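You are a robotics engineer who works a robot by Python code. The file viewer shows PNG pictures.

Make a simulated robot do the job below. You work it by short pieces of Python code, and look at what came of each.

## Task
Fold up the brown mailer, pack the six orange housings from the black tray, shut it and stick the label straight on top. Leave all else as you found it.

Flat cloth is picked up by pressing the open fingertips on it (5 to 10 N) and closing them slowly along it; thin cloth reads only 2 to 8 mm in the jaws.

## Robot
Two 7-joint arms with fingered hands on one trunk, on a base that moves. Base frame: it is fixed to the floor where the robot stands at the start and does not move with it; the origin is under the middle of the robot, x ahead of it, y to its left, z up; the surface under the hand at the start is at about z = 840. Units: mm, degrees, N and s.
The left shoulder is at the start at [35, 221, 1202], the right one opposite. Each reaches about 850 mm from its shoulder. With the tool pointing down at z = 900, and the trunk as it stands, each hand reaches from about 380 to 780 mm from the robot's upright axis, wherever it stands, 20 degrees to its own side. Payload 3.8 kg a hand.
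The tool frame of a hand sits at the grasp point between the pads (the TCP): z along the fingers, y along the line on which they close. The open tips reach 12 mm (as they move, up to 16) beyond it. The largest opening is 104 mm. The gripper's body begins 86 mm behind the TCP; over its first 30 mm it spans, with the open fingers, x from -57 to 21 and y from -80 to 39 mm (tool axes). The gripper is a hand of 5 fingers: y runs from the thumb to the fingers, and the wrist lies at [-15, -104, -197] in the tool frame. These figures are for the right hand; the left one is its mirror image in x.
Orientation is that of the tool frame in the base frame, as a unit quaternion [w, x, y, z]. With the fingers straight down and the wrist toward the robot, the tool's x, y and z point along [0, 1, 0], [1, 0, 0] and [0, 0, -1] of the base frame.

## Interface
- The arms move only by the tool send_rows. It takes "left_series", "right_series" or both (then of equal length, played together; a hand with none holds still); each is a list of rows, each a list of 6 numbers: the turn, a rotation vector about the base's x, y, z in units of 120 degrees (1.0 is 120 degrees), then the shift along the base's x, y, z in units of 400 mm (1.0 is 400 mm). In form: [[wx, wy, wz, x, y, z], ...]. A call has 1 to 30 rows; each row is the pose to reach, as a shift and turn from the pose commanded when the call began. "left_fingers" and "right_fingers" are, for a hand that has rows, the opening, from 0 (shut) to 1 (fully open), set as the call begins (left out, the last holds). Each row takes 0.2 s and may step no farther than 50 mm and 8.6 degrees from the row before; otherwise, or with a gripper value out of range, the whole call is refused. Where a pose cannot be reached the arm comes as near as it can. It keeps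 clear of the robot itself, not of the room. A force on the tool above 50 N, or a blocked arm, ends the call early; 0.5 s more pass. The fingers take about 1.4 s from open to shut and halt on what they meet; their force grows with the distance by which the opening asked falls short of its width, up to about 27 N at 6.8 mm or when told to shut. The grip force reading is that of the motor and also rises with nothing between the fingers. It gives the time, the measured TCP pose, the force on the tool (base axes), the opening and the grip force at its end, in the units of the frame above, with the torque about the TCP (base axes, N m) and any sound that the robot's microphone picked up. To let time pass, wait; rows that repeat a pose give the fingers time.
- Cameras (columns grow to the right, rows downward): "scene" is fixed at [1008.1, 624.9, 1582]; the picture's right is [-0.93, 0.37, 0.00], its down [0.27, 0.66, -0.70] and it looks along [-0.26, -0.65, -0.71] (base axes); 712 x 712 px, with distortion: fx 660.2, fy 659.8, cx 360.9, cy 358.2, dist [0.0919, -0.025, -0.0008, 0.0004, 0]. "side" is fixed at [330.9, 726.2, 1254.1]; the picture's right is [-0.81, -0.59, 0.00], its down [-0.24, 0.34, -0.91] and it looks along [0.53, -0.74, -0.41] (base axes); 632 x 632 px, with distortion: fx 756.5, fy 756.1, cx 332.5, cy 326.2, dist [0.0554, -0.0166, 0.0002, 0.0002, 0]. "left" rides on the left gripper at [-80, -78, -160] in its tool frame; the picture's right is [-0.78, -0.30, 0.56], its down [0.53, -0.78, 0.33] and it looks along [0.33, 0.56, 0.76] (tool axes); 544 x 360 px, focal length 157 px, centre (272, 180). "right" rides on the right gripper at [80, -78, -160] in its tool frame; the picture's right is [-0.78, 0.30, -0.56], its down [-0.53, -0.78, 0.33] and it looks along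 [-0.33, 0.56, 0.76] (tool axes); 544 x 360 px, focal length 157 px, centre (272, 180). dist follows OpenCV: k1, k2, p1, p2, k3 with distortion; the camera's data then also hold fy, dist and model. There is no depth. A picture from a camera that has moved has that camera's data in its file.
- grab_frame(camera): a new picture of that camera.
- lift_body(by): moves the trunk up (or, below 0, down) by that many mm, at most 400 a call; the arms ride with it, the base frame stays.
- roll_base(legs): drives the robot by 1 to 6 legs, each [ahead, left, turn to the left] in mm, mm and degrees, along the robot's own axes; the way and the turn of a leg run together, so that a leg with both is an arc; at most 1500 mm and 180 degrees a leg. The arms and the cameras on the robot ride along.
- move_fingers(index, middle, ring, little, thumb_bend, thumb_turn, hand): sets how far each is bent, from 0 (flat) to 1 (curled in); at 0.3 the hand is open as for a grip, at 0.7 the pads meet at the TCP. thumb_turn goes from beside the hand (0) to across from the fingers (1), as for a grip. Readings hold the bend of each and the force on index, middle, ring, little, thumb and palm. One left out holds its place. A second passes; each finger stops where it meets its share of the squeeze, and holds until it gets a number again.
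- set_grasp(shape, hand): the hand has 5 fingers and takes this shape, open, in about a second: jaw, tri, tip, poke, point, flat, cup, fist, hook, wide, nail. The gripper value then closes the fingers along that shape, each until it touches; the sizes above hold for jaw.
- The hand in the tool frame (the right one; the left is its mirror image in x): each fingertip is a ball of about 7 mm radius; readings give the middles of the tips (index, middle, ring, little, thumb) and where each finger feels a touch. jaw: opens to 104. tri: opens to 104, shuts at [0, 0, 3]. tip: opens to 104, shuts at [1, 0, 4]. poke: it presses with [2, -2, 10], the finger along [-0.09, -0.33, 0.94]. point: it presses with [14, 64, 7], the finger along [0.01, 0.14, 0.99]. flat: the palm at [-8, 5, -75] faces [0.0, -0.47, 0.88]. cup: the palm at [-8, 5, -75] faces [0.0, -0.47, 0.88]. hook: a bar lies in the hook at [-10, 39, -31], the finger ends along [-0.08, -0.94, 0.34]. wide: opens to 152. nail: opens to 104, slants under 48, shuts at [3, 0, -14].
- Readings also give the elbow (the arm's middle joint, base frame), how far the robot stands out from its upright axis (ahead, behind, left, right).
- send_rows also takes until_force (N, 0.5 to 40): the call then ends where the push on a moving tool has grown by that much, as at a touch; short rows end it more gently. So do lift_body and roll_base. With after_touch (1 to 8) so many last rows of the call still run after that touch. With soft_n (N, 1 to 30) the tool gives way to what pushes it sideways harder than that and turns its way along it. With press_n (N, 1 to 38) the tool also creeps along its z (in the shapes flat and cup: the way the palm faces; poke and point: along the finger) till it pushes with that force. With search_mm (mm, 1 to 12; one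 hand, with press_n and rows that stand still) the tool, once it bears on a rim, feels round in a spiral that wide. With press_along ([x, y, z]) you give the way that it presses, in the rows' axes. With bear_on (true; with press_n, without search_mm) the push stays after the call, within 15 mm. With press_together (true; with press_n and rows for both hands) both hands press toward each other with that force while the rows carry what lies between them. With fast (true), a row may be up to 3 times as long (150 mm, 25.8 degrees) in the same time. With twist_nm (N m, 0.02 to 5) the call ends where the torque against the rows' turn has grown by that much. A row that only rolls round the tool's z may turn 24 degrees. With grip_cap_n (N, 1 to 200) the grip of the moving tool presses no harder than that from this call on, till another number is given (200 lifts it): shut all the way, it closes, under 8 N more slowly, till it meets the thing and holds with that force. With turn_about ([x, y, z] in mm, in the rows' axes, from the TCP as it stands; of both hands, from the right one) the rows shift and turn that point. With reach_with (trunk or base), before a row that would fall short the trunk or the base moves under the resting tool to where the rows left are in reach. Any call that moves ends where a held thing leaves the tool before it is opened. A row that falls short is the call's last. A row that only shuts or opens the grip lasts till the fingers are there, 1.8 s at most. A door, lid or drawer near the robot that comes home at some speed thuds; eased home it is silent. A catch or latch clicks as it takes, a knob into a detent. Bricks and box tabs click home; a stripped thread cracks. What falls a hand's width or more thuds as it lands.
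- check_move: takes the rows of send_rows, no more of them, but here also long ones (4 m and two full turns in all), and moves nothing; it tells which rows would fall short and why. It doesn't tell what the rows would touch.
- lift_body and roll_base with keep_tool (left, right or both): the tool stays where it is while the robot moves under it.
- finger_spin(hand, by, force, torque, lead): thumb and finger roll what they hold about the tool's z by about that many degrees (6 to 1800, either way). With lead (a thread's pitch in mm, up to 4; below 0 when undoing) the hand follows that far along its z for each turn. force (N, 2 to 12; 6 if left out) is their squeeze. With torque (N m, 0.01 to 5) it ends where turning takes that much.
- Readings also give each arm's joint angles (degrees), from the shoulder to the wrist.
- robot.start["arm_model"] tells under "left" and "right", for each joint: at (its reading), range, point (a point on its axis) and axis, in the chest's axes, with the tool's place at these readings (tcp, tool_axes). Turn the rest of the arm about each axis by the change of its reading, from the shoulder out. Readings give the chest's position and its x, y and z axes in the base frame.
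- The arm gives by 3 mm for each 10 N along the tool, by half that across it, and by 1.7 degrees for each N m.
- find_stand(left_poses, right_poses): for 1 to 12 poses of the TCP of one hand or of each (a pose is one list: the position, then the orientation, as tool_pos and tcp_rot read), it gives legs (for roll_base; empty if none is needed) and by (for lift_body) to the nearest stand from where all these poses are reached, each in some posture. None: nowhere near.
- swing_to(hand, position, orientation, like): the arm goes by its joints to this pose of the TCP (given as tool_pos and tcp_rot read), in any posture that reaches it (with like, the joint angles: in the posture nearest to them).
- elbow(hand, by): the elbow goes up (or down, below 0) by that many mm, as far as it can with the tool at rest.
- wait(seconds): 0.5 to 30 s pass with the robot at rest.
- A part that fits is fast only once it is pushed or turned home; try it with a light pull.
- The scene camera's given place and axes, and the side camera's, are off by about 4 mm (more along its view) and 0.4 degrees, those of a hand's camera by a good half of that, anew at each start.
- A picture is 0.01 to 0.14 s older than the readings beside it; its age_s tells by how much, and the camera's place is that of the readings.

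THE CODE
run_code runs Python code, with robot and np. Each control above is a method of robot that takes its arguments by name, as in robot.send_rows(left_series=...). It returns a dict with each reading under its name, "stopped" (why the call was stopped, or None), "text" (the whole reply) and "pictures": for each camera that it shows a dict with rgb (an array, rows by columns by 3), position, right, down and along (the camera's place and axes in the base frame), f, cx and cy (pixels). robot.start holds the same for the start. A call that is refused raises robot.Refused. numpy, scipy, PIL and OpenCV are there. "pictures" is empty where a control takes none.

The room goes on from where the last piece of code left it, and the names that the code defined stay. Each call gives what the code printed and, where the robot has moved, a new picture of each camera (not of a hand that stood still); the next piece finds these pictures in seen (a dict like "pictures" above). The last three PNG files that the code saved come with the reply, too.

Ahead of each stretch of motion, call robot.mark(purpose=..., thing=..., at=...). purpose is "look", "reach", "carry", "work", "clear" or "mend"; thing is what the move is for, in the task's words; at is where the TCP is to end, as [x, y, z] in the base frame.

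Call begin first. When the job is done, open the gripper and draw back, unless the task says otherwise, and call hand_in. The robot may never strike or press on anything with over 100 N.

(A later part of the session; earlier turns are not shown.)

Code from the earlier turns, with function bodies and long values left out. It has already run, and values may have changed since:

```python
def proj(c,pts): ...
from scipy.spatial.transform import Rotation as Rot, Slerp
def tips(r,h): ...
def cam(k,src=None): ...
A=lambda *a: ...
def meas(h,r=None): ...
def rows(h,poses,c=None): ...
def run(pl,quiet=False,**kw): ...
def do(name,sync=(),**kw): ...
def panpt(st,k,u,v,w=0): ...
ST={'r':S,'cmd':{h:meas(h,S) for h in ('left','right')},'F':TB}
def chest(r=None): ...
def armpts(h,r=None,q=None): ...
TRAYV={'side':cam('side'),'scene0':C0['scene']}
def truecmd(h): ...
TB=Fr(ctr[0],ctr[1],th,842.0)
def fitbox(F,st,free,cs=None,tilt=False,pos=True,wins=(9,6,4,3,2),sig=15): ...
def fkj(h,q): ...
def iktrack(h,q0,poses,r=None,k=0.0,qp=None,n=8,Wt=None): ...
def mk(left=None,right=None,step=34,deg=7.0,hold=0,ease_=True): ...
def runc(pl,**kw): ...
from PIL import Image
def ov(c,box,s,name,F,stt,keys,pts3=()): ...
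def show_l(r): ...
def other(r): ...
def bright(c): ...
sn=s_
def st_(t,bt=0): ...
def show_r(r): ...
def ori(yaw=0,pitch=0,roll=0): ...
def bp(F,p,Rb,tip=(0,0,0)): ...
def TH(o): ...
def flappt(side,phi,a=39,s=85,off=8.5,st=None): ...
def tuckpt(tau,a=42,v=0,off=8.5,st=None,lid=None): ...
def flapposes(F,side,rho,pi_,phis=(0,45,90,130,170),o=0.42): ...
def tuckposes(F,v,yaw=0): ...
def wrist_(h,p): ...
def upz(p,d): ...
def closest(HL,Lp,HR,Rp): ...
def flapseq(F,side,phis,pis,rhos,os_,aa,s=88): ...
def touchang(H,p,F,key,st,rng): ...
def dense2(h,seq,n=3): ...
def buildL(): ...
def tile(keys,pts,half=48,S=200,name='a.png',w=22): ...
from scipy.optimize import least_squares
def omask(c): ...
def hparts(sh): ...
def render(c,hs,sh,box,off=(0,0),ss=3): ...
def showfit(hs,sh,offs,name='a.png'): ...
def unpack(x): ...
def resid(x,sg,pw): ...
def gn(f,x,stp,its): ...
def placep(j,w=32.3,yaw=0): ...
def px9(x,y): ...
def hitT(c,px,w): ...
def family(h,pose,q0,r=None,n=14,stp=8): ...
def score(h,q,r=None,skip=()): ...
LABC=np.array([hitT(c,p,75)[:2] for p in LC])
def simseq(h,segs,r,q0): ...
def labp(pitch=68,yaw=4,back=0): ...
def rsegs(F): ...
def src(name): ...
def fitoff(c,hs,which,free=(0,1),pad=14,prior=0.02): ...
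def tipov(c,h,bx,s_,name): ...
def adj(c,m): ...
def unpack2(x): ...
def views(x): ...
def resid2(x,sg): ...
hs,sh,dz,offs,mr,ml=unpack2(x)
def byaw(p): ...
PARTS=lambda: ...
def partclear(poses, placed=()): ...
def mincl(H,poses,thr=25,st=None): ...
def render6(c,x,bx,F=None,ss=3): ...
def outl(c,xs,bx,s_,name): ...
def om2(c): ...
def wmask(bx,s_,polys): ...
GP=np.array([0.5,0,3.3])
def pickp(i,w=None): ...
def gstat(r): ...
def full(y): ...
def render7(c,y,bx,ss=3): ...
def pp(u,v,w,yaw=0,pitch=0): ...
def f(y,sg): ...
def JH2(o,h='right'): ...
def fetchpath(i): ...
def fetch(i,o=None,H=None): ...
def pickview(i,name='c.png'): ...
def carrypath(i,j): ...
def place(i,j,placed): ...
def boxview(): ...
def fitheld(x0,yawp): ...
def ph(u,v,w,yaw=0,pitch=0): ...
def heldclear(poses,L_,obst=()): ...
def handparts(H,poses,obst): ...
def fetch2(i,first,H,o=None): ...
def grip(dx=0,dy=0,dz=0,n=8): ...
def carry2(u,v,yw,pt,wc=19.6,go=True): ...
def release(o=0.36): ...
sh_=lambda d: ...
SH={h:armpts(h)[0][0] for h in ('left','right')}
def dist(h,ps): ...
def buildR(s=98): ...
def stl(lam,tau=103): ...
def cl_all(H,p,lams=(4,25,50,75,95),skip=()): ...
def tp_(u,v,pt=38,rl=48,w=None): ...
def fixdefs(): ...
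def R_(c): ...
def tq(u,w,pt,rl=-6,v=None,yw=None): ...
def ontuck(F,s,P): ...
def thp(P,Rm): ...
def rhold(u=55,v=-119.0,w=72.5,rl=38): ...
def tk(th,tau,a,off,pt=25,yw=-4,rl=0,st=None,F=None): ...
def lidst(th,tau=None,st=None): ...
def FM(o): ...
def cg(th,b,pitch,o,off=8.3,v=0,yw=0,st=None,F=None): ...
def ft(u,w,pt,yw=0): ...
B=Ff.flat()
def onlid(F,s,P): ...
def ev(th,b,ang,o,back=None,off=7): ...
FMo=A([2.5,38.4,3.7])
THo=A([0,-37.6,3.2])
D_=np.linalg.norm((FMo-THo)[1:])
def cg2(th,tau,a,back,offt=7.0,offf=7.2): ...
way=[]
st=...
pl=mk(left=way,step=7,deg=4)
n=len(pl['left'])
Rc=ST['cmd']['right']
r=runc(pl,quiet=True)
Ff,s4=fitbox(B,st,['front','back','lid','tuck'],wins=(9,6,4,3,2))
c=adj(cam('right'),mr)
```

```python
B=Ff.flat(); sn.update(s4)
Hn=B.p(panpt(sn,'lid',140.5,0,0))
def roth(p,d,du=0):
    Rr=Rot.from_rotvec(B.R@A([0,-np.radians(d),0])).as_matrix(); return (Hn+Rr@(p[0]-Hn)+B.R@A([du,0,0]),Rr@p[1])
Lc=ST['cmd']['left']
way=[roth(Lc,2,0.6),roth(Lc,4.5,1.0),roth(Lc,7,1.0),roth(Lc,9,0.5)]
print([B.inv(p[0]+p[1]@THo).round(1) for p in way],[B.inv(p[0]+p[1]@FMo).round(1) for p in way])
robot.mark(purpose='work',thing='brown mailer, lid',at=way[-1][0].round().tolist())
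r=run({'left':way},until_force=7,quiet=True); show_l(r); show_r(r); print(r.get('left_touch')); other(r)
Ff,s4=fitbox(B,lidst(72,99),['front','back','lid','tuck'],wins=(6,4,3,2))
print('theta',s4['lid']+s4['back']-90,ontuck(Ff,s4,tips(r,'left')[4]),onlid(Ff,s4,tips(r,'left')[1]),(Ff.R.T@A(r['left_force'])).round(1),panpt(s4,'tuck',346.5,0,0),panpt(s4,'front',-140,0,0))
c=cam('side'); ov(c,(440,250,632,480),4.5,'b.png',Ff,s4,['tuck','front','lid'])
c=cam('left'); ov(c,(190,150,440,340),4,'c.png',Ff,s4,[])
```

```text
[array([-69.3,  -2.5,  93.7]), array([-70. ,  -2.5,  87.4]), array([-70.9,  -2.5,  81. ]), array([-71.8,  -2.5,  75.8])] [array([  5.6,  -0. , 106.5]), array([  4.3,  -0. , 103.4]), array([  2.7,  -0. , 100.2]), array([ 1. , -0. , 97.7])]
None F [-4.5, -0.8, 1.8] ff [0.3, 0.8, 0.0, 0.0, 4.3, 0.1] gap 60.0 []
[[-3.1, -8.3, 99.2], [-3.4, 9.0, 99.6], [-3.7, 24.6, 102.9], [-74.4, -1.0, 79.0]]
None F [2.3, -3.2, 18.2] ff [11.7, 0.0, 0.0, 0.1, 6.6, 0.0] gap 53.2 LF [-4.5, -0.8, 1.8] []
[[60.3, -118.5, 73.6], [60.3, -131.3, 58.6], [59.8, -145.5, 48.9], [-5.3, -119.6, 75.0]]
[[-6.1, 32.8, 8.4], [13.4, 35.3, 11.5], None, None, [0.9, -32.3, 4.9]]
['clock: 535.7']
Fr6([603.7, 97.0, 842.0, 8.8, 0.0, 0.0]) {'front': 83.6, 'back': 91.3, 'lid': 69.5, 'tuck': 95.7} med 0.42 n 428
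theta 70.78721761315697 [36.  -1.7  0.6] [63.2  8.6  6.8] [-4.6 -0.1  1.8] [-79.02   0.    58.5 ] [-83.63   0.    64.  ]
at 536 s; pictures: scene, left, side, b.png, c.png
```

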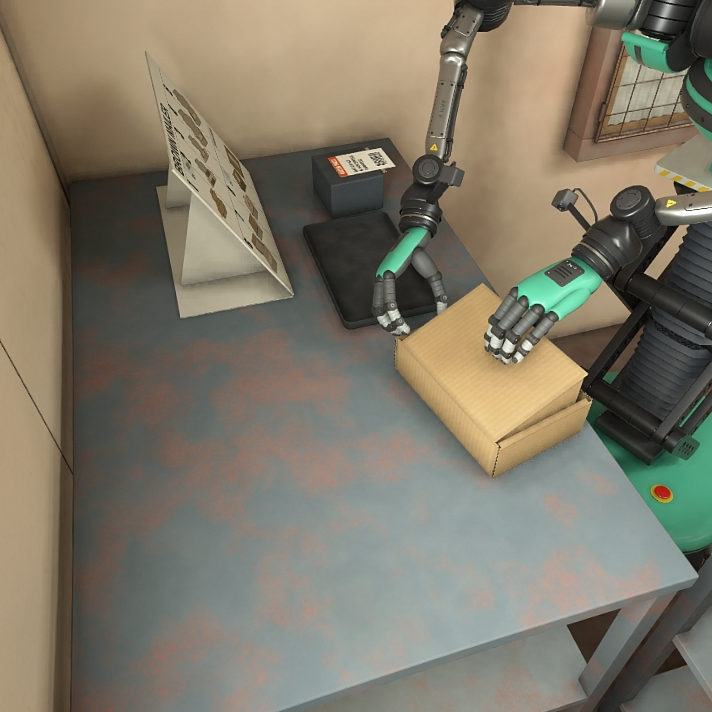

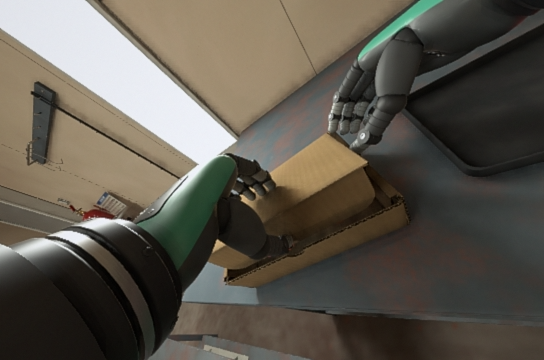

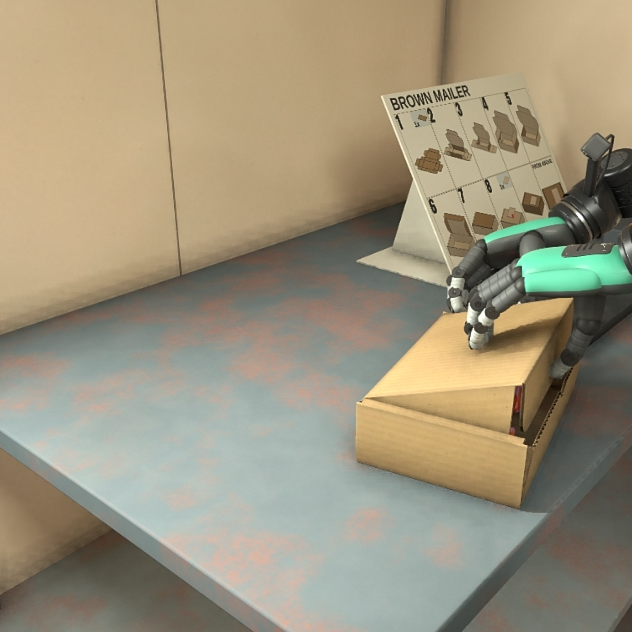

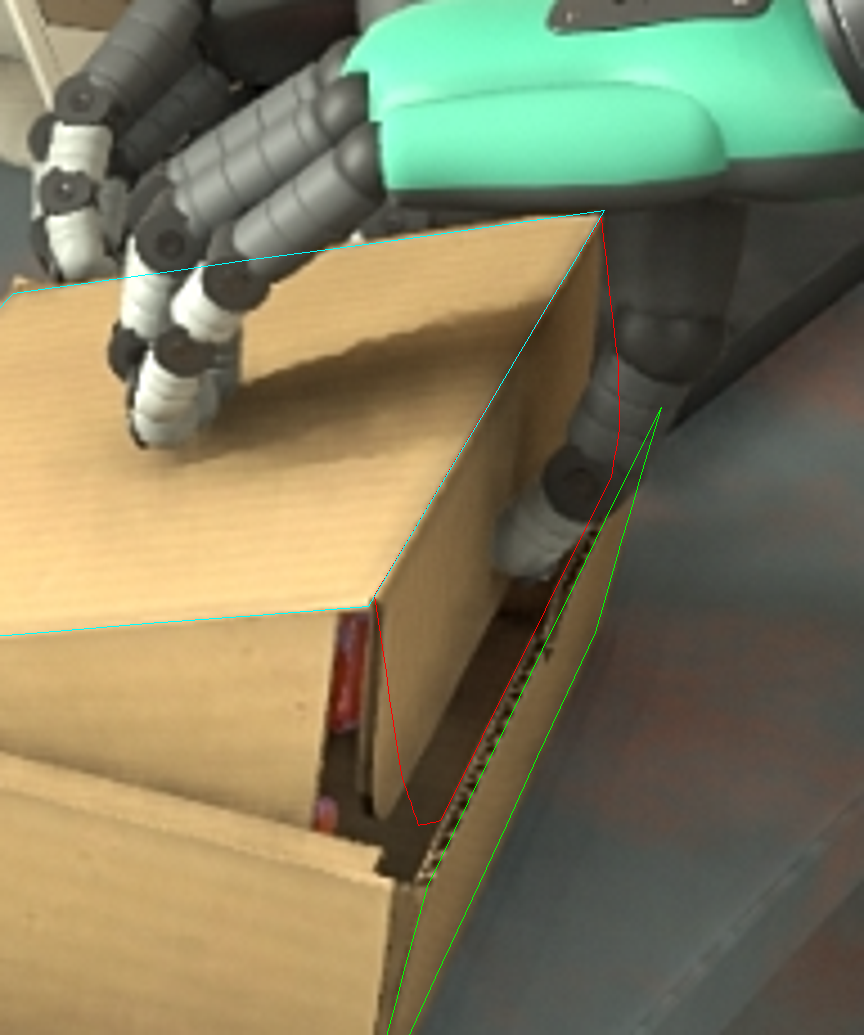

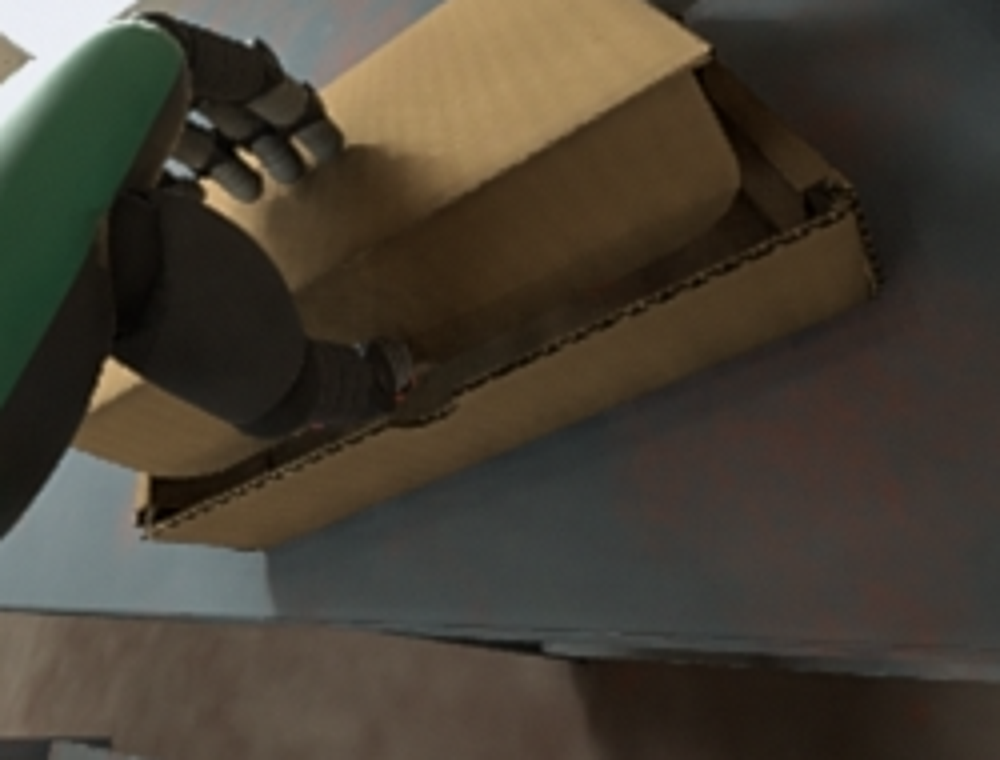

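```python
Lc=ST['cmd']['left']; Pf=B.inv(Lc[0]+Lc[1]@FMo); Hb=panpt(sn,'lid',140.5,0,0)
d0=Pf-Hb; s0=np.hypot(d0[0],d0[2]); a0=np.degrees(np.arctan2(-d0[0],d0[2])); print(Pf,s0,a0)
def fp(dth,ds,tw):
    a=np.radians(a0+dth); P=Hb+A([-(s0+ds)*np.sin(a),0,(s0+ds)*np.cos(a)]); pt=np.degrees(np.arcsin((P[2]-tw)/D_))-0.4
    return bp(B,P,ori(0,pt,0),FMo)
way=[fp(2.2,0,71),fp(4.5,4,72.5),fp(7,9,75),fp(10,13,77),fp(13,15,77),fp(16,16,77),fp(18.5,16,77),fp(21,16,76),fp(23,16,75),fp(25,16,74),fp(27,16,73)]
for p in way: print(B.inv(p[0]+p[1]@THo).round(1),B.inv(p[0]+p[1]@FMo).round(1),end=' | ')
robot.mark(purpose='work',thing='brown mailer, lid',at=way[7][0].round().tolist())
r=run({'left':way},until_force=8,quiet=True); print(); show_l(r); show_r(r); print(r.get('left_touch')); other(r)
Ff,s4=fitbox(B,lidst(90,88,dict(sn,front=86.5)),['back','lid'],wins=(9,6,4,3,2))
print('theta',s4['lid']+s4['back']-90,onlid(Ff,s4,tips(r,'left')[1]),(Ff.R.T@A(r['left_force'])).round(1))
c=cam('side'); ov(c,(340,280,632,530),3.5,'b.png',Ff,s4,['lid'])
c=cam('left'); ov(c,(190,150,440,340),4,'c.png',Ff,s4,[])
```

```text
[ 0.97 -0.03 97.66] 80.9606366979971 66.1169164712637
[-72.7  -2.5  72. ] [-0.2 -0.  94.8] | [-78.6  -2.5  73.5] [-5.1 -0.  93.1] | [-85.6  -2.5  76. ] [-11.1  -0.   91. ] | [-91.6  -2.5  78. ] [-16.2  -0.   87.4] | [-95.1  -2.5  78. ] [-19.2  -0.   83. ] | [-97.   -2.5  78. ] [-21.    0.   78.2] | [-97.4  -2.5  78. ] [-21.5  -0.   74. ] | [-97.5  -2.5  77. ] [-21.8  -0.   69.8] | [-97.3  -2.5  76. ] [-22.   -0.   66.4] | [-97.   -2.5  75. ] [-21.9   0.   63. ] | [-96.4  -2.5  74. ] [-21.8  -0.   59.6] | 
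stopped in row 11 (left hand): the force on the tool changed by as much as was asked; the commanded pose now lies on the row's line, as far along as the tool got F [0.2, -0.5, 1.9] ff [2.1, 0.2, 0.1, 0.1, 0.1, 0.1] gap 59.9 []
[[-24.1, -6.8, 68.8], [-24.3, 10.5, 69.1], [-23.2, 26.1, 72.2], [-98.7, -1.1, 80.5]]
stopped in row 11 (left hand): the force on the tool changed by as much as was asked; the commanded pose now lies on the row's line, as far along as the tool got F [0.4, 0.2, 4.5] ff [1.8, 0.0, 0.1, 0.0, 2.5, 0.0] gap 53.6 LF [0.2, -0.5, 1.9] []
[[61.0, -120.5, 72.2], [61.0, -131.8, 59.3], [60.6, -145.9, 49.5], [-7.0, -120.6, 73.0]]
[[-9.2, 38.2, 12.0], None, None, None, None]
['clock: 538.6', "stopped in row 11 (left hand): the force on the tool changed by as much as was asked; the commanded pose now lies on the row's line, as far along as the tool got"]
Fr6([603.7, 96.9, 842.0, 8.8, 0.0, 0.0]) {'back': 91.5, 'lid': 90.5} med 0.46 n 466
theta 92.0269200508987 [49.8 10.1  7.7] [ 0.1 -0.5  1.9]
at 539 s; pictures: scene, left, side, b.png, c.png
```

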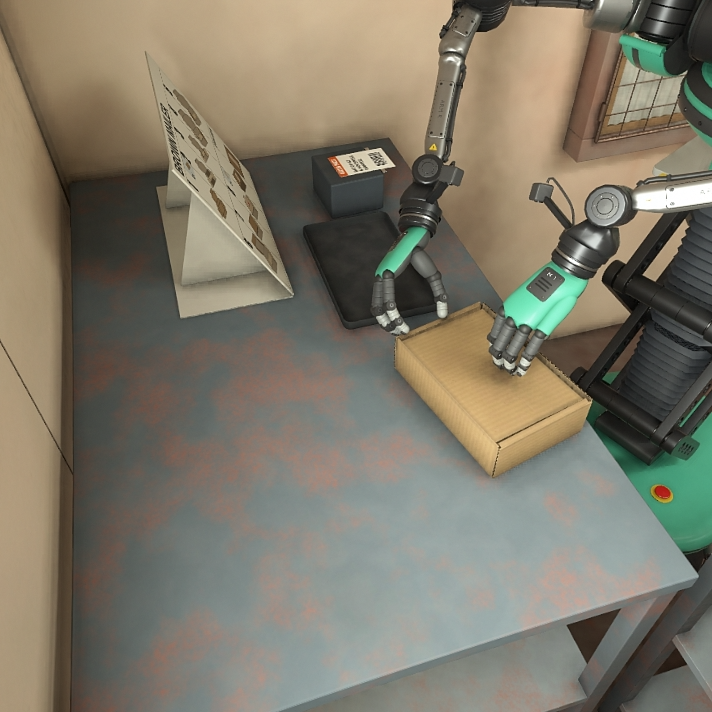

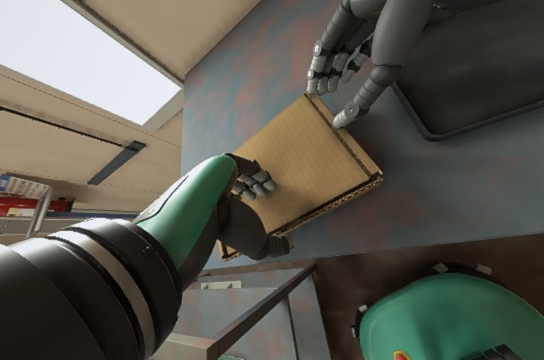

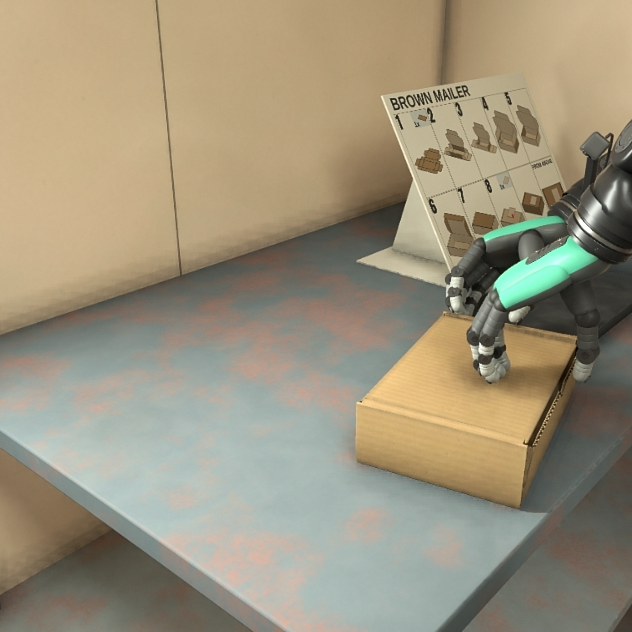

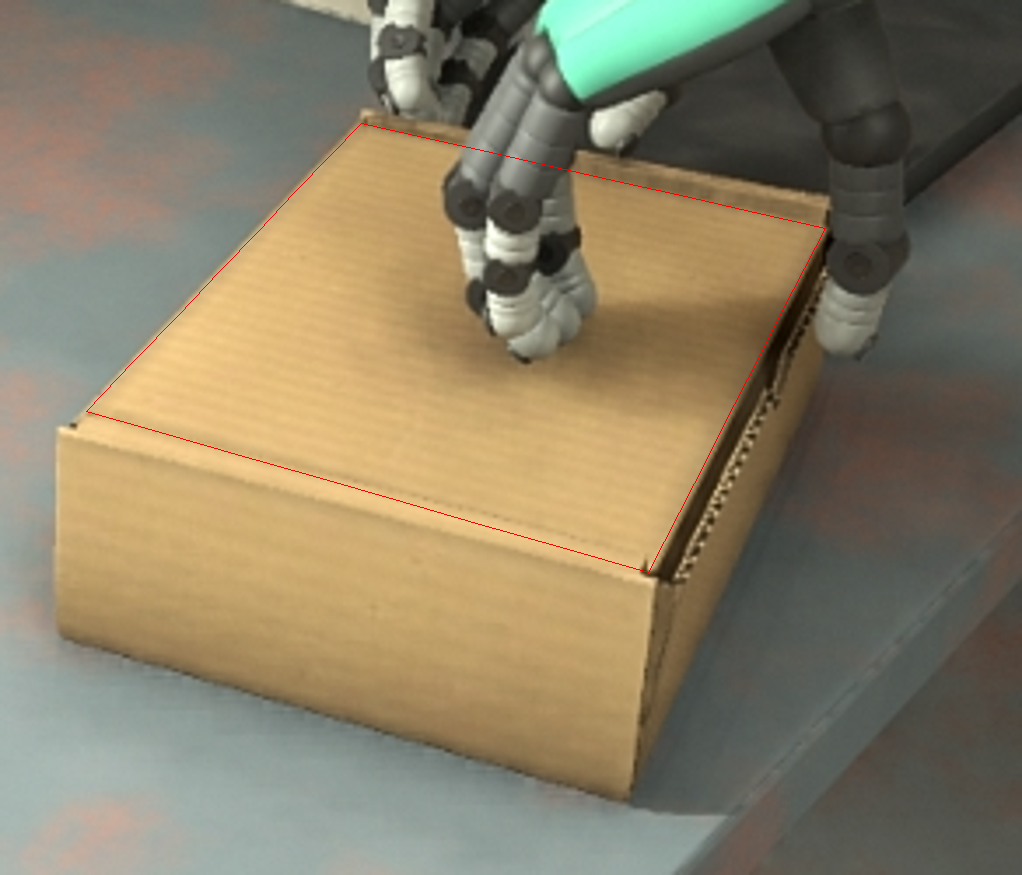

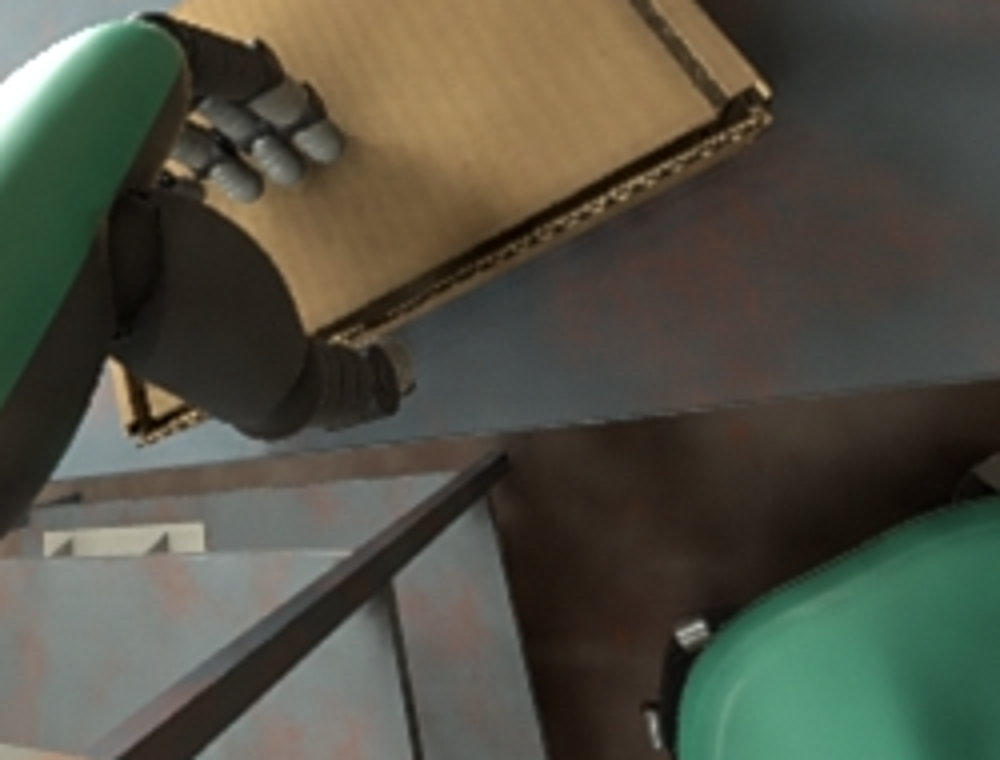

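```python
B=Ff.flat(); sn.update(s4)
for h in ('left','right'): truecmd(h)
print(list(TRAYV.keys()),LABC,mr)
def zoom(c,P,half,S=640):
    uv=np.array(proj(c,np.array([P])))[0]; d=(P-A(c['position']))@A(c['along']); hp=half*c['f']/d
    return Image.fromarray(c['rgb']).transform((S,S),Image.EXTENT,(uv[0]+.5-hp,uv[1]+.5-hp,uv[0]+.5+hp,uv[1]+.5+hp),Image.BICUBIC),uv,hp
Pl=TB.p([-150,-653,60]); im=Image.new('RGB',(1280,1280))
for i,k in enumerate(['scene','r4','r5','r6']):
    c=cam('scene') if k=='scene' else TRAYV[k]
    t,uv,hp=zoom(c,Pl,110); im.paste(Image.fromarray(bright({'rgb':np.array(t)})) if k!='scene' else t,((i%2)*640,(i//2)*640)); print(k,uv.round(),hp,TB.inv(A(c['position'])).round())
im.save('a.png')
```

```text
['side', 'scene0', 'scene1', 'scene2', 'side2', 'r1', 'side3', 'scene3', 'r2', 'scene4', 'side4', 'l1', 'side5', 'l2', 'l3', 'r3', 'side6', 'r4', 'r5', 'r6'] [[ -90.46 -688.92]
 [ -96.95 -609.94]
 [-210.16 -618.42]
 [-204.47 -696.62]] [ 2.14  0.76  0.22 -0.25  0.44  0.21]
scene [361. 169.] 55.08553080959509 [200. 484. 740.]
r4 [286. 371.] 139.84252557100257 [-203. -525.  197.]
r5 [332. 298.] 97.41874235373214 [-258. -503.  200.]
r6 [333. 299.] 98.53902884531867 [-257. -504.  199.]
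at 539 s; pictures: scene, side, a.png
```

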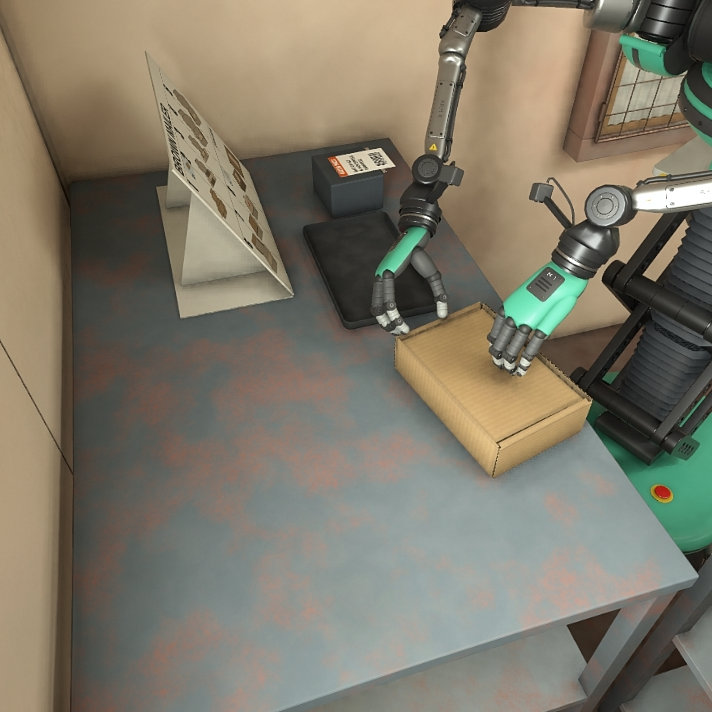

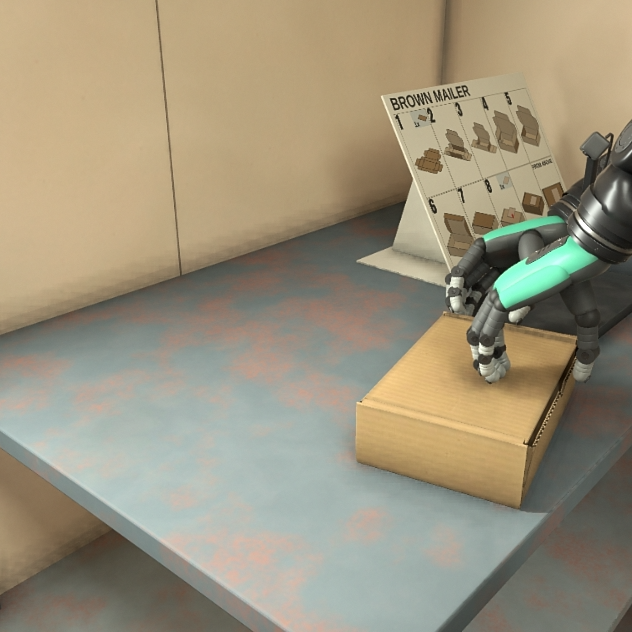

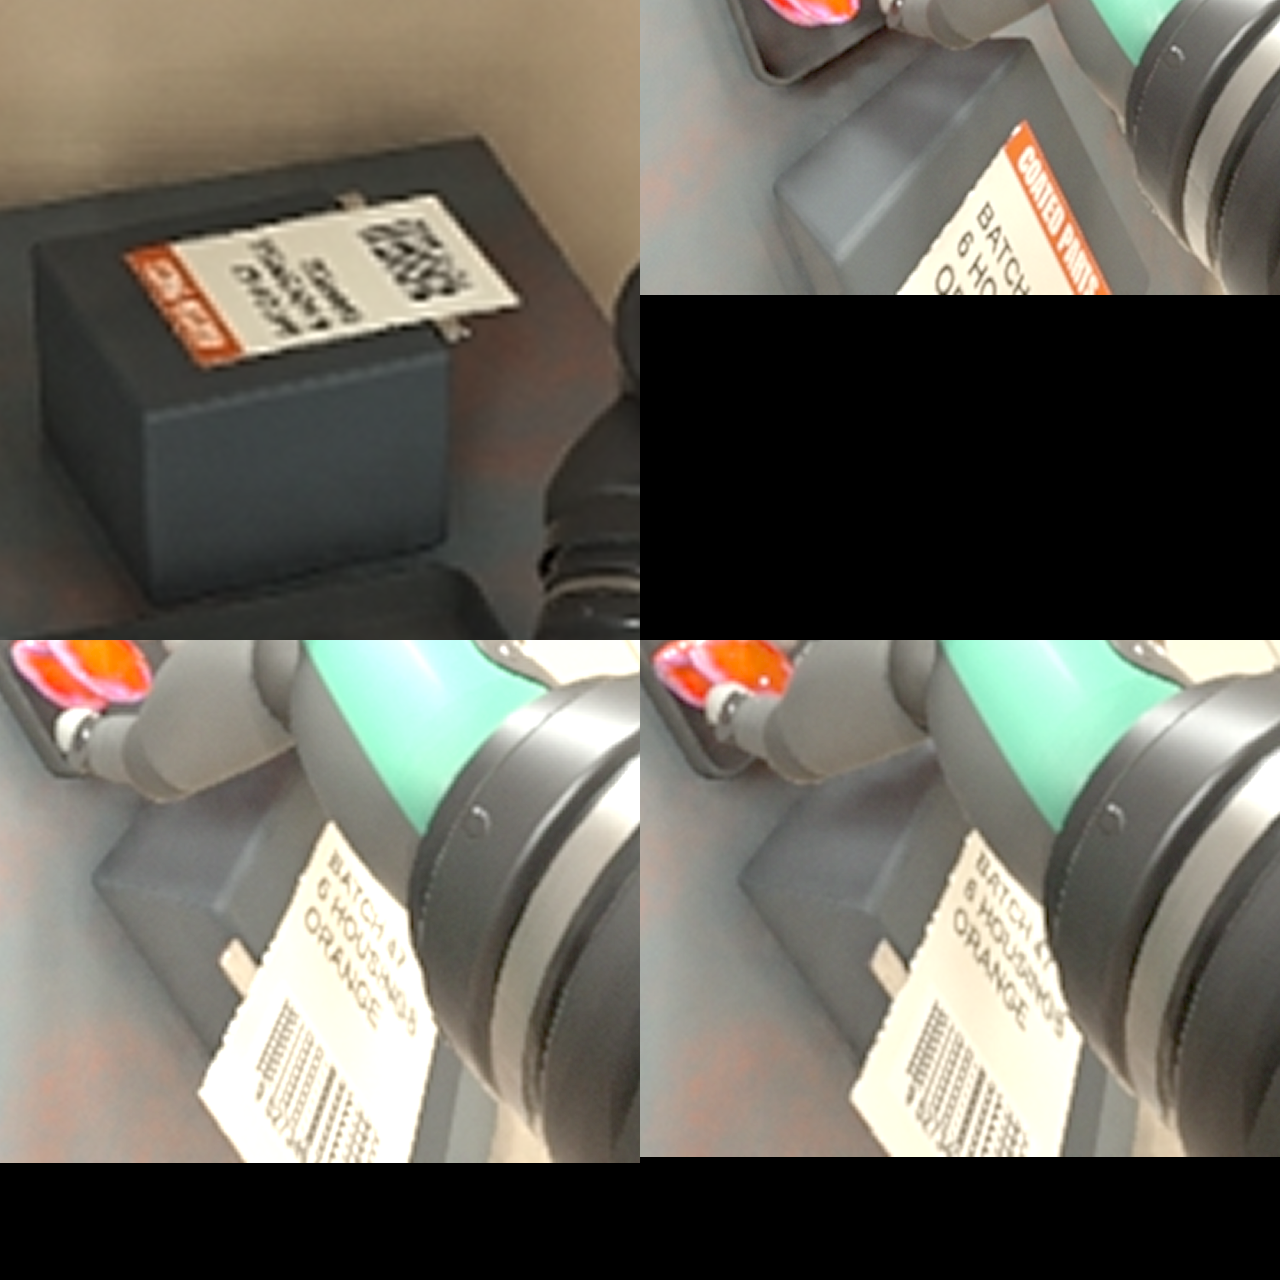

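```python
cs={'scene':cam('scene')}; cs.update({k:adj(TRAYV[k],mr) for k in ('r4','r5','r6')}); raw={k:TRAYV[k] for k in ('r4','r5','r6')}; raw['scene']=cs['scene']
def unz(k,x,y):
    _,uv,hp=zoom(raw[k],Pl,110,S=8); return A([uv[0]-hp+x/640*2*hp,uv[1]-hp+y/640*2*hp])
def tri_(obs,x0):
    f=lambda x:np.concatenate([np.array(proj(cs[k],np.array([TB.p(x)])))[0]-unz(k,*p) for k,p in obs.items()])
    so=least_squares(f,x0); return so.x.round(1),so.fun.round(1)
print('near left',tri_({'scene':(520,305),'r5':(198,453),'r6':(210,457)},[-210,-618,75]))
print('far left',tri_({'scene':(203,367),'r4':(384,122)},[-97,-610,75]))
print('bar left',tri_({'scene':(461,337),'r5':(229,308),'r6':(239,308)},[-188,-610,72]))
print('block top',tri_({'scene':(447,353),'r5':(220,270),'r6':(230,270)},[-180,-595,74]))
print('block foot',tri_({'scene':(445,540),'r5':(95,242),'r6':(101,242)},[-180,-595,0]))
for w in (72,75,78): print(w,np.round([hitT(cs['scene'],unz('scene',*p),w)[:2] for p in ((520,305),(437,197),(122,252),(203,367),(470,335),(449,341),(355,193))],1).tolist())
```

```text
near left (array([-210.8, -628.8,   72. ]), array([-1.2, -1.7,  1.4,  0.4, -2.2, -0.4]))
far left (array([ -97.6, -618.8,   72.8]), array([-0.7, -1.1, -0.6, -0.1]))
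bar left (array([-183.7, -612.5,   74.7]), array([-1.5, -2.2,  0.9, -0.1, -2.1, -0. ]))
block top (array([-177.9, -606.3,   71.6]), array([-1. , -1.4,  1.1, -0.1, -1.9, -0. ]))
block foot (array([-177.9, -607.4,   -0.3]), array([-1.6, -1.3,  0.2,  0. , -1.6, -0.1]))
72 [[-210.9, -622.2], [-206.9, -699.3], [-91.9, -695.3], [-98.1, -615.9], [-188.7, -609.0], [-180.8, -607.5], [-180.4, -710.4]]
75 [[-209.1, -617.2], [-205.1, -694.0], [-90.6, -690.0], [-96.8, -611.0], [-187.0, -604.1], [-179.1, -602.6], [-178.7, -705.1]]
78 [[-207.2, -612.2], [-203.3, -688.6], [-89.3, -684.7], [-95.4, -606.0], [-185.2, -599.2], [-177.4, -597.7], [-177.0, -699.7]]
at 539 s; pictures: none, as the robot has not moved
```

```python
LP=A([-198.5,-663,72.]); LAX=3.5
def lp(pitch=68,yaw=LAX,back=0,up=0,roll=0): return bp(TB,LP+A([-back*np.cos(np.radians(LAX)),-back*np.sin(np.radians(LAX)),up]),ori(yaw,pitch,roll),GP)
q0=A(ST['r']['right_joint angles']); print(q0,TB.inv(SH['right']).round(),TB.inv(meas('right')[0]).round())
def wy(yaw,pitch): return [upz(ST['cmd']['right'],30),bp(TB,[-170,-330,150],ori(0,25,25),GP),bp(TB,[-230,-500,170],ori(yaw,48,8),GP),bp(TB,[-265,-630,110],ori(yaw,pitch-5),GP),lp(pitch,yaw,45),lp(pitch,yaw)]
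for yaw,pitch in ((3.5,68),(-10,68),(-20,68),(-10,60),(-10,75)):
    W=wy(yaw,pitch); qs=iktrack('right',q0,W)
    print(yaw,pitch,[score('right',q,skip=('table','tray','parts')) for q in qs[1:]],dist('right',W[-2:]))
    for q in family('right',W[-1],qs[-1],n=8)[::2]: print('      ',np.round(q).astype(int).tolist(),score('right',q,skip=('tray','parts')),np.round(TB.inv(armpts('right',q=q)[0][5])).tolist())
```

```text
[ 106.4   47.2 -133.1   89.3    9.2   -1.8  155.5] [-610. -484.  357.] [-104. -193.   72.]
3.5 68 [(-16, 140, 'rwall'), (-79, 115, 'rwall'), (-97, 81, 'rwall'), (-94, 63, 'rwall'), (-89, 62, 'rwall')] [398, 415]
       [259, 78, -320, 107, -79, -84, 163] (-173, 38, 'rwall') [-541.0, -769.0, 347.0]
       [235, 82, -300, 107, -75, -88, 164] (-153, 44, 'rwall') [-518.0, -763.0, 357.0]
       [212, 83, -279, 107, -72, -91, 165] (-132, 50, 'rwall') [-504.0, -757.0, 363.0]
       [188, 83, -257, 107, -70, -94, 165] (-110, 55, 'rwall') [-491.0, -752.0, 367.0]
       [164, 81, -236, 107, -67, -97, 167] (-89, 62, 'rwall') [-476.0, -745.0, 371.0]
       [141, 77, -217, 107, -62, -102, 169] (-70, 77, 'rwall') [-452.0, -730.0, 376.0]
       [120, 66, -205, 107, -51, -111, 176] (-58, 86, 'table') [-406.0, -693.0, 379.0]
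       [107, 51, -205, 107, -32, -121, 188] (-58, 86, 'table') [-358.0, -632.0, 368.0]
       [98, 37, -208, 107, -11, -126, 204] (-61, 86, 'table') [-330.0, -568.0, 341.0]
-10 68 [(-16, 140, 'rwall'), (-61, 112, 'rwall'), (-78, 94, 'rwall'), (-73, 70, 'rwall'), (-68, 68, 'rwall')] [373, 391]
       [238, 85, -301, 113, -61, -95, 152] (-154, 49, 'rwall') [-506.0, -758.0, 346.0]
       [215, 86, -280, 113, -60, -97, 153] (-133, 52, 'rwall') [-498.0, -755.0, 349.0]
       [192, 86, -258, 113, -58, -98, 154] (-111, 55, 'rwall') [-490.0, -752.0, 352.0]
       [169, 85, -236, 113, -57, -100, 155] (-89, 60, 'rwall') [-481.0, -747.0, 356.0]
       [146, 82, -215, 113, -53, -103, 157] (-68, 68, 'rwall') [-466.0, -739.0, 361.0]
       [125, 73, -200, 113, -45, -110, 163] (-53, 87, 'table') [-427.0, -712.0, 371.0]
       [112, 57, -198, 113, -28, -119, 176] (-51, 87, 'table') [-373.0, -655.0, 375.0]
       [104, 42, -200, 113, -7, -123, 193] (-53, 87, 'table') [-336.0, -586.0, 364.0]
       [97, 27, -205, 113, 13, -122, 210] (-58, 87, 'table') [-320.0, -516.0, 338.0]
-20 68 [(-16, 140, 'rwall'), (-40, 120, 'rwall'), (-60, 114, 'rwall'), (-47, 88, 'rwall'), (-41, 90, 'rwall')] [361, 381]
       [93, 10, -207, 115, 40, -111, 220] (-60, 79, 'table') [-325.0, -434.0, 319.0]
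       [100, 27, -200, 115, 21, -119, 205] (-53, 80, 'table') [-319.0, -512.0, 352.0]
       [106, 42, -195, 115, 1, -122, 188] (-48, 80, 'table') [-337.0, -587.0, 370.0]
       [112, 58, -190, 115, -19, -120, 171] (-43, 80, 'table') [-374.0, -657.0, 372.0]
       [119, 76, -188, 115, -38, -112, 155] (-41, 80, 'table') [-432.0, -717.0, 358.0]
       [134, 87, -197, 115, -48, -105, 147] (-50, 63, 'rwall') [-475.0, -744.0, 341.0]
       [157, 89, -219, 115, -50, -104, 146] (-72, 59, 'rwall') [-483.0, -748.0, 337.0]
       [180, 89, -241, 115, -50, -104, 146] (-94, 58, 'rwall') [-486.0, -749.0, 336.0]
       [203, 89, -264, 115, -50, -103, 145] (-117, 58, 'rwall') [-487.0, -749.0, 335.0]
-10 60 [(-16, 140, 'rwall'), (-61, 112, 'rwall'), (-83, 111, 'rwall'), (-79, 83, 'rwall'), (-74, 83, 'rwall')] [347, 367]
       [244, 78, -302, 119, -59, -83, 149] (-155, 39, 'rwall') [-535.0, -768.0, 364.0]
       [220, 80, -282, 119, -56, -87, 151] (-135, 46, 'rwall') [-514.0, -761.0, 374.0]
       [197, 80, -260, 119, -54, -90, 153] (-113, 53, 'rwall') [-497.0, -754.0, 382.0]
       [173, 78, -240, 119, -50, -94, 156] (-93, 64, 'rwall') [-477.0, -743.0, 389.0]
       [150, 73, -221, 119, -45, -99, 161] (-74, 83, 'rwall') [-448.0, -724.0, 399.0]
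       [130, 62, -209, 119, -34, -107, 170] (-62, 101, 'table') [-399.0, -681.0, 408.0]
       [116, 46, -206, 119, -18, -114, 186] (-59, 101, 'table') [-351.0, -612.0, 402.0]
       [106, 30, -208, 119, 1, -116, 203] (-61, 101, 'table') [-323.0, -536.0, 378.0]
       [96, 15, -213, 119, 20, -113, 220] (-66, 101, 'table') [-319.0, -460.0, 338.0]
-10 75 [(-16, 140, 'rwall'), (-61, 112, 'rwall'), (-72, 81, 'rwall'), (-67, 58, 'rwall'), (-62, 56, 'rwall')] [397, 415]
       [234, 91, -300, 107, -62, -105, 154] (-153, 59, 'rwall') [-486.0, -748.0, 327.0]
       [212, 91, -278, 107, -62, -104, 154] (-131, 59, 'rwall') [-487.0, -748.0, 326.0]
       [189, 91, -255, 107, -62, -104, 154] (-108, 58, 'rwall') [-488.0, -749.0, 326.0]
       [167, 91, -232, 107, -63, -104, 153] (-85, 58, 'rwall') [-490.0, -749.0, 325.0]
       [144, 91, -209, 107, -63, -103, 153] (-62, 56, 'rwall') [-492.0, -751.0, 324.0]
       [124, 95, -187, 107, -66, -101, 152] (-40, 51, 'rwall') [-507.0, -756.0, 318.0]
       [123, 110, -176, 107, -78, -88, 148] (-29, 41, 'rwall') [-571.0, -766.0, 287.0]
       [128, 129, -168, 107, -93, -70, 146] (-21, 46, 'cabinet') [-646.0, -748.0, 235.0]
       [135, 148, -160, 107, -110, -53, 150] (-13, 23, 'cabinet') [-701.0, -701.0, 181.0]
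at 539 s; pictures: none, as the robot has not moved
```

```python
qg=A([49,63,-53,104,6,-29,111.])
for yaw,pitch in ((3.5,68),(-8,68),(-18,68),(-8,60),(-8,75)):
    W=wy(yaw,pitch); qs=iktrack('right',qg,W[1:])
    print(yaw,pitch)
    for q in family('right',W[-1],qs[-1],n=8)[::2]:
        sc=score('right',q,skip=('tray','parts'))
        if sc[0]>-5: print('      ',np.round(q).astype(int).tolist(),sc,np.round(TB.inv(armpts('right',q=q)[0][5])).tolist())
```

```text
3.5 68
       [95, 108, -151, 107, -85, -77, 162] (-4, 33, 'rwall') [-572.0, -774.0, 332.0]
       [72, 101, -135, 107, -78, -85, 163] (9, 40, 'rwall') [-533.0, -767.0, 351.0]
       [48, 98, -114, 107, -74, -89, 164] (8, 46, 'rwall') [-513.0, -761.0, 359.0]
       [25, 97, -93, 107, -72, -92, 165] (7, 51, 'rwall') [-500.0, -756.0, 364.0]
       [1, 98, -71, 107, -69, -95, 166] (6, 57, 'rwall') [-487.0, -750.0, 368.0]
       [-22, 100, -50, 107, -66, -98, 167] (5, 65, 'rwall') [-471.0, -742.0, 372.0]
       [-46, 105, -32, 107, -60, -104, 170] (2, 85, 'rwall') [-440.0, -722.0, 378.0]
-8 68
       [89, 100, -149, 112, -68, -89, 151] (-2, 40, 'rwall') [-535.0, -767.0, 336.0]
       [66, 96, -129, 112, -64, -93, 153] (18, 46, 'rwall') [-513.0, -761.0, 346.0]
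       [43, 95, -107, 112, -62, -95, 154] (18, 50, 'rwall') [-502.0, -757.0, 351.0]
       [20, 95, -85, 112, -60, -97, 155] (17, 54, 'rwall') [-493.0, -753.0, 354.0]
       [-4, 96, -63, 112, -59, -99, 156] (16, 58, 'rwall') [-484.0, -749.0, 358.0]
       [-27, 98, -42, 112, -56, -101, 158] (14, 65, 'rwall') [-471.0, -742.0, 362.0]
       [-50, 104, -24, 112, -49, -107, 162] (8, 85, 'rwall') [-440.0, -722.0, 371.0]
       [-65, 119, -19, 112, -34, -116, 173] (-1, 87, 'table') [-386.0, -672.0, 377.0]
-18 68
       [87, 93, -148, 115, -54, -100, 145] (-1, 52, 'rwall') [-501.0, -755.0, 333.0]
       [64, 92, -126, 115, -53, -101, 146] (14, 54, 'rwall') [-494.0, -753.0, 336.0]
       [41, 92, -103, 115, -53, -102, 147] (13, 56, 'rwall') [-491.0, -751.0, 338.0]
       [19, 92, -81, 115, -52, -102, 147] (13, 57, 'rwall') [-488.0, -750.0, 339.0]
       [-4, 92, -58, 115, -51, -103, 148] (12, 58, 'rwall') [-485.0, -749.0, 340.0]
       [-27, 93, -36, 115, -50, -104, 148] (11, 61, 'rwall') [-479.0, -746.0, 343.0]
       [-50, 97, -16, 115, -46, -107, 151] (8, 71, 'rwall') [-461.0, -736.0, 350.0]
       [-63, 111, -10, 115, -33, -115, 162] (0, 81, 'table') [-408.0, -696.0, 368.0]
-8 60
       [91, 111, -143, 118, -68, -73, 146] (4, 31, 'rwall') [-583.0, -776.0, 340.0]
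       [68, 104, -126, 118, -62, -81, 150] (21, 37, 'rwall') [-543.0, -770.0, 363.0]
       [44, 101, -106, 118, -59, -85, 153] (19, 44, 'rwall') [-520.0, -763.0, 375.0]
       [20, 101, -85, 118, -56, -89, 155] (17, 52, 'rwall') [-501.0, -755.0, 383.0]
       [-3, 102, -64, 118, -53, -92, 157] (15, 62, 'rwall') [-481.0, -745.0, 391.0]
       [-27, 106, -44, 118, -48, -97, 161] (11, 79, 'rwall') [-452.0, -728.0, 400.0]
       [-48, 117, -31, 118, -38, -105, 170] (2, 101, 'table') [-406.0, -688.0, 408.0]
-8 75
       [64, 90, -131, 107, -64, -104, 155] (11, 58, 'rwall') [-488.0, -749.0, 329.0]
       [42, 90, -108, 107, -64, -104, 155] (11, 58, 'rwall') [-488.0, -749.0, 329.0]
       [19, 90, -85, 107, -64, -104, 155] (11, 58, 'rwall') [-488.0, -749.0, 329.0]
       [-4, 90, -63, 107, -64, -103, 155] (12, 58, 'rwall') [-489.0, -749.0, 328.0]
       [-26, 90, -40, 107, -64, -103, 155] (12, 57, 'rwall') [-489.0, -750.0, 328.0]
       [-49, 89, -17, 107, -64, -103, 155] (12, 57, 'rwall') [-490.0, -750.0, 328.0]
       [-62, 87, -2, 107, -67, -101, 154] (4, 52, 'rwall') [-503.0, -755.0, 323.0]
at 539 s; pictures: none, as the robot has not moved
```

```python
YH=-8; PL_=64
W=wy(YH,PL_)
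print(robot.check_move(right_series=rows('right',W))['text'][:300])
def tcpq(h,q,r=None):
    r=r or ST['r']; cp,cR=chest(r); p,Rm,_=fkj(h,q); return (cp+cR@p,cR@Rm)
pre=lp(PL_,YH,55,8)
qs=iktrack('right',qg,W[1:4]+[pre]); fam=family('right',pre,qs[-1],n=8)
for q1 in fam:
    if not (25<q1[0]<70 and -140<q1[2]<-60): continue
    qa=iktrack('right',q0,[W[0]])[-1]
    path=[qa+(q1-qa)*t for t in np.linspace(0,1,9)]
    print(np.round(q1).astype(int).tolist(),[score('right',q,skip=('tray','parts'))[1] for q in path])
    print('   ',[np.round(TB.inv(tcpq('right',q)[0])).astype(int).tolist() for q in path])
for pitch in (45,55,64):
  for yaw in (-11.5,0):
    ap=bp(B,[-48,-18,85],ori(yaw,pitch),GP)
    qs=iktrack('right',[43,98,-106,115,-60,-90,153],[bp(TB,[-250,-600,170],ori(YH,60),GP),bp(TB,[-230,-350,170],ori(0,pitch),GP),ap])
    print(pitch,yaw,np.round(qs).astype(int).tolist(),[score('right',q,skip=('tray','parts')) for q in qs],np.round(TB.inv(armpts('right',q=qs[-1])[0][5])).tolist())
```

```text
right hand would fall short: row 3, 4, 5 (row 3: joint 4 at its end (1 is at the shoulder); short by 122.0 mm and 22.0 degrees; another posture of the arm reaches the last pose; with reach_with the robot looks for a place from which the rows are in reach)
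right fingertips at the last pose, as now be
[63, 106, -131, 122, -69, -92, 152] [163, 113, 72, 39, 17, 28, 58, 43, 35]
    [[-102, -193, 99], [-95, -260, 38], [-97, -329, -7], [-108, -399, -36], [-126, -466, -46], [-150, -529, -38], [-180, -585, -12], [-216, -632, 28], [-256, -666, 81]]
[52, 104, -121, 122, -67, -95, 153] [163, 109, 64, 30, 11, 28, 61, 47, 39]
    [[-102, -193, 99], [-99, -255, 33], [-104, -321, -16], [-117, -390, -46], [-135, -459, -58], [-158, -525, -49], [-187, -584, -21], [-220, -632, 24], [-256, -666, 81]]
[40, 102, -111, 122, -65, -98, 154] [163, 105, 57, 21, 7, 30, 63, 49, 43]
    [[-102, -193, 99], [-103, -250, 29], [-111, -314, -23], [-125, -383, -56], [-143, -454, -68], [-167, -523, -59], [-193, -585, -28], [-224, -634, 20], [-256, -666, 81]]
[28, 102, -101, 122, -63, -100, 155] [163, 100, 51, 14, 5, 33, 63, 51, 47]
    [[-102, -193, 99], [-107, -246, 25], [-118, -308, -30], [-133, -378, -65], [-152, -452, -78], [-175, -525, -68], [-200, -590, -35], [-228, -638, 17], [-256, -666, 81]]
45 -11.5 [[44, 117, -101, 145, -58, -86, 140], [58, 71, -84, 147, -22, -99, 97], [60, 18, -87, 98, -26, -100, 96]] [(-1, 44, 'rwall'), (-3, 117, 'rwall'), (15, 139, 'table')] [-370.0, -452.0, 193.0]
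45 0 [[44, 117, -101, 145, -58, -86, 140], [58, 71, -84, 147, -22, -99, 97], [60, 27, -89, 105, -26, -88, 95]] [(-1, 44, 'rwall'), (-3, 117, 'rwall'), (27, 136, 'table')] [-363.0, -494.0, 202.0]
55 -11.5 [[44, 117, -101, 145, -58, -86, 140], [55, 69, -89, 144, -39, -101, 99], [56, 17, -89, 93, -39, -100, 98]] [(-1, 44, 'rwall'), (0, 122, 'rwall'), (15, 121, 'table')] [-382.0, -449.0, 177.0]
55 0 [[44, 117, -101, 145, -58, -86, 140], [55, 69, -89, 144, -39, -101, 99], [57, 26, -91, 101, -40, -89, 100]] [(-1, 44, 'rwall'), (0, 122, 'rwall'), (26, 114, 'table')] [-372.0, -491.0, 188.0]
64 -11.5 [[44, 117, -101, 145, -58, -86, 140], [52, 66, -93, 139, -52, -103, 101], [54, 15, -91, 88, -50, -100, 100]] [(-1, 44, 'rwall'), (5, 129, 'rwall'), (15, 103, 'table')] [-393.0, -445.0, 165.0]
64 0 [[44, 117, -101, 145, -58, -86, 140], [52, 66, -93, 139, -52, -103, 101], [55, 24, -93, 96, -51, -90, 104]] [(-1, 44, 'rwall'), (5, 129, 'rwall'), (25, 95, 'table')] [-380.0, -486.0, 176.0]
at 539 s; pictures: scene, side
```

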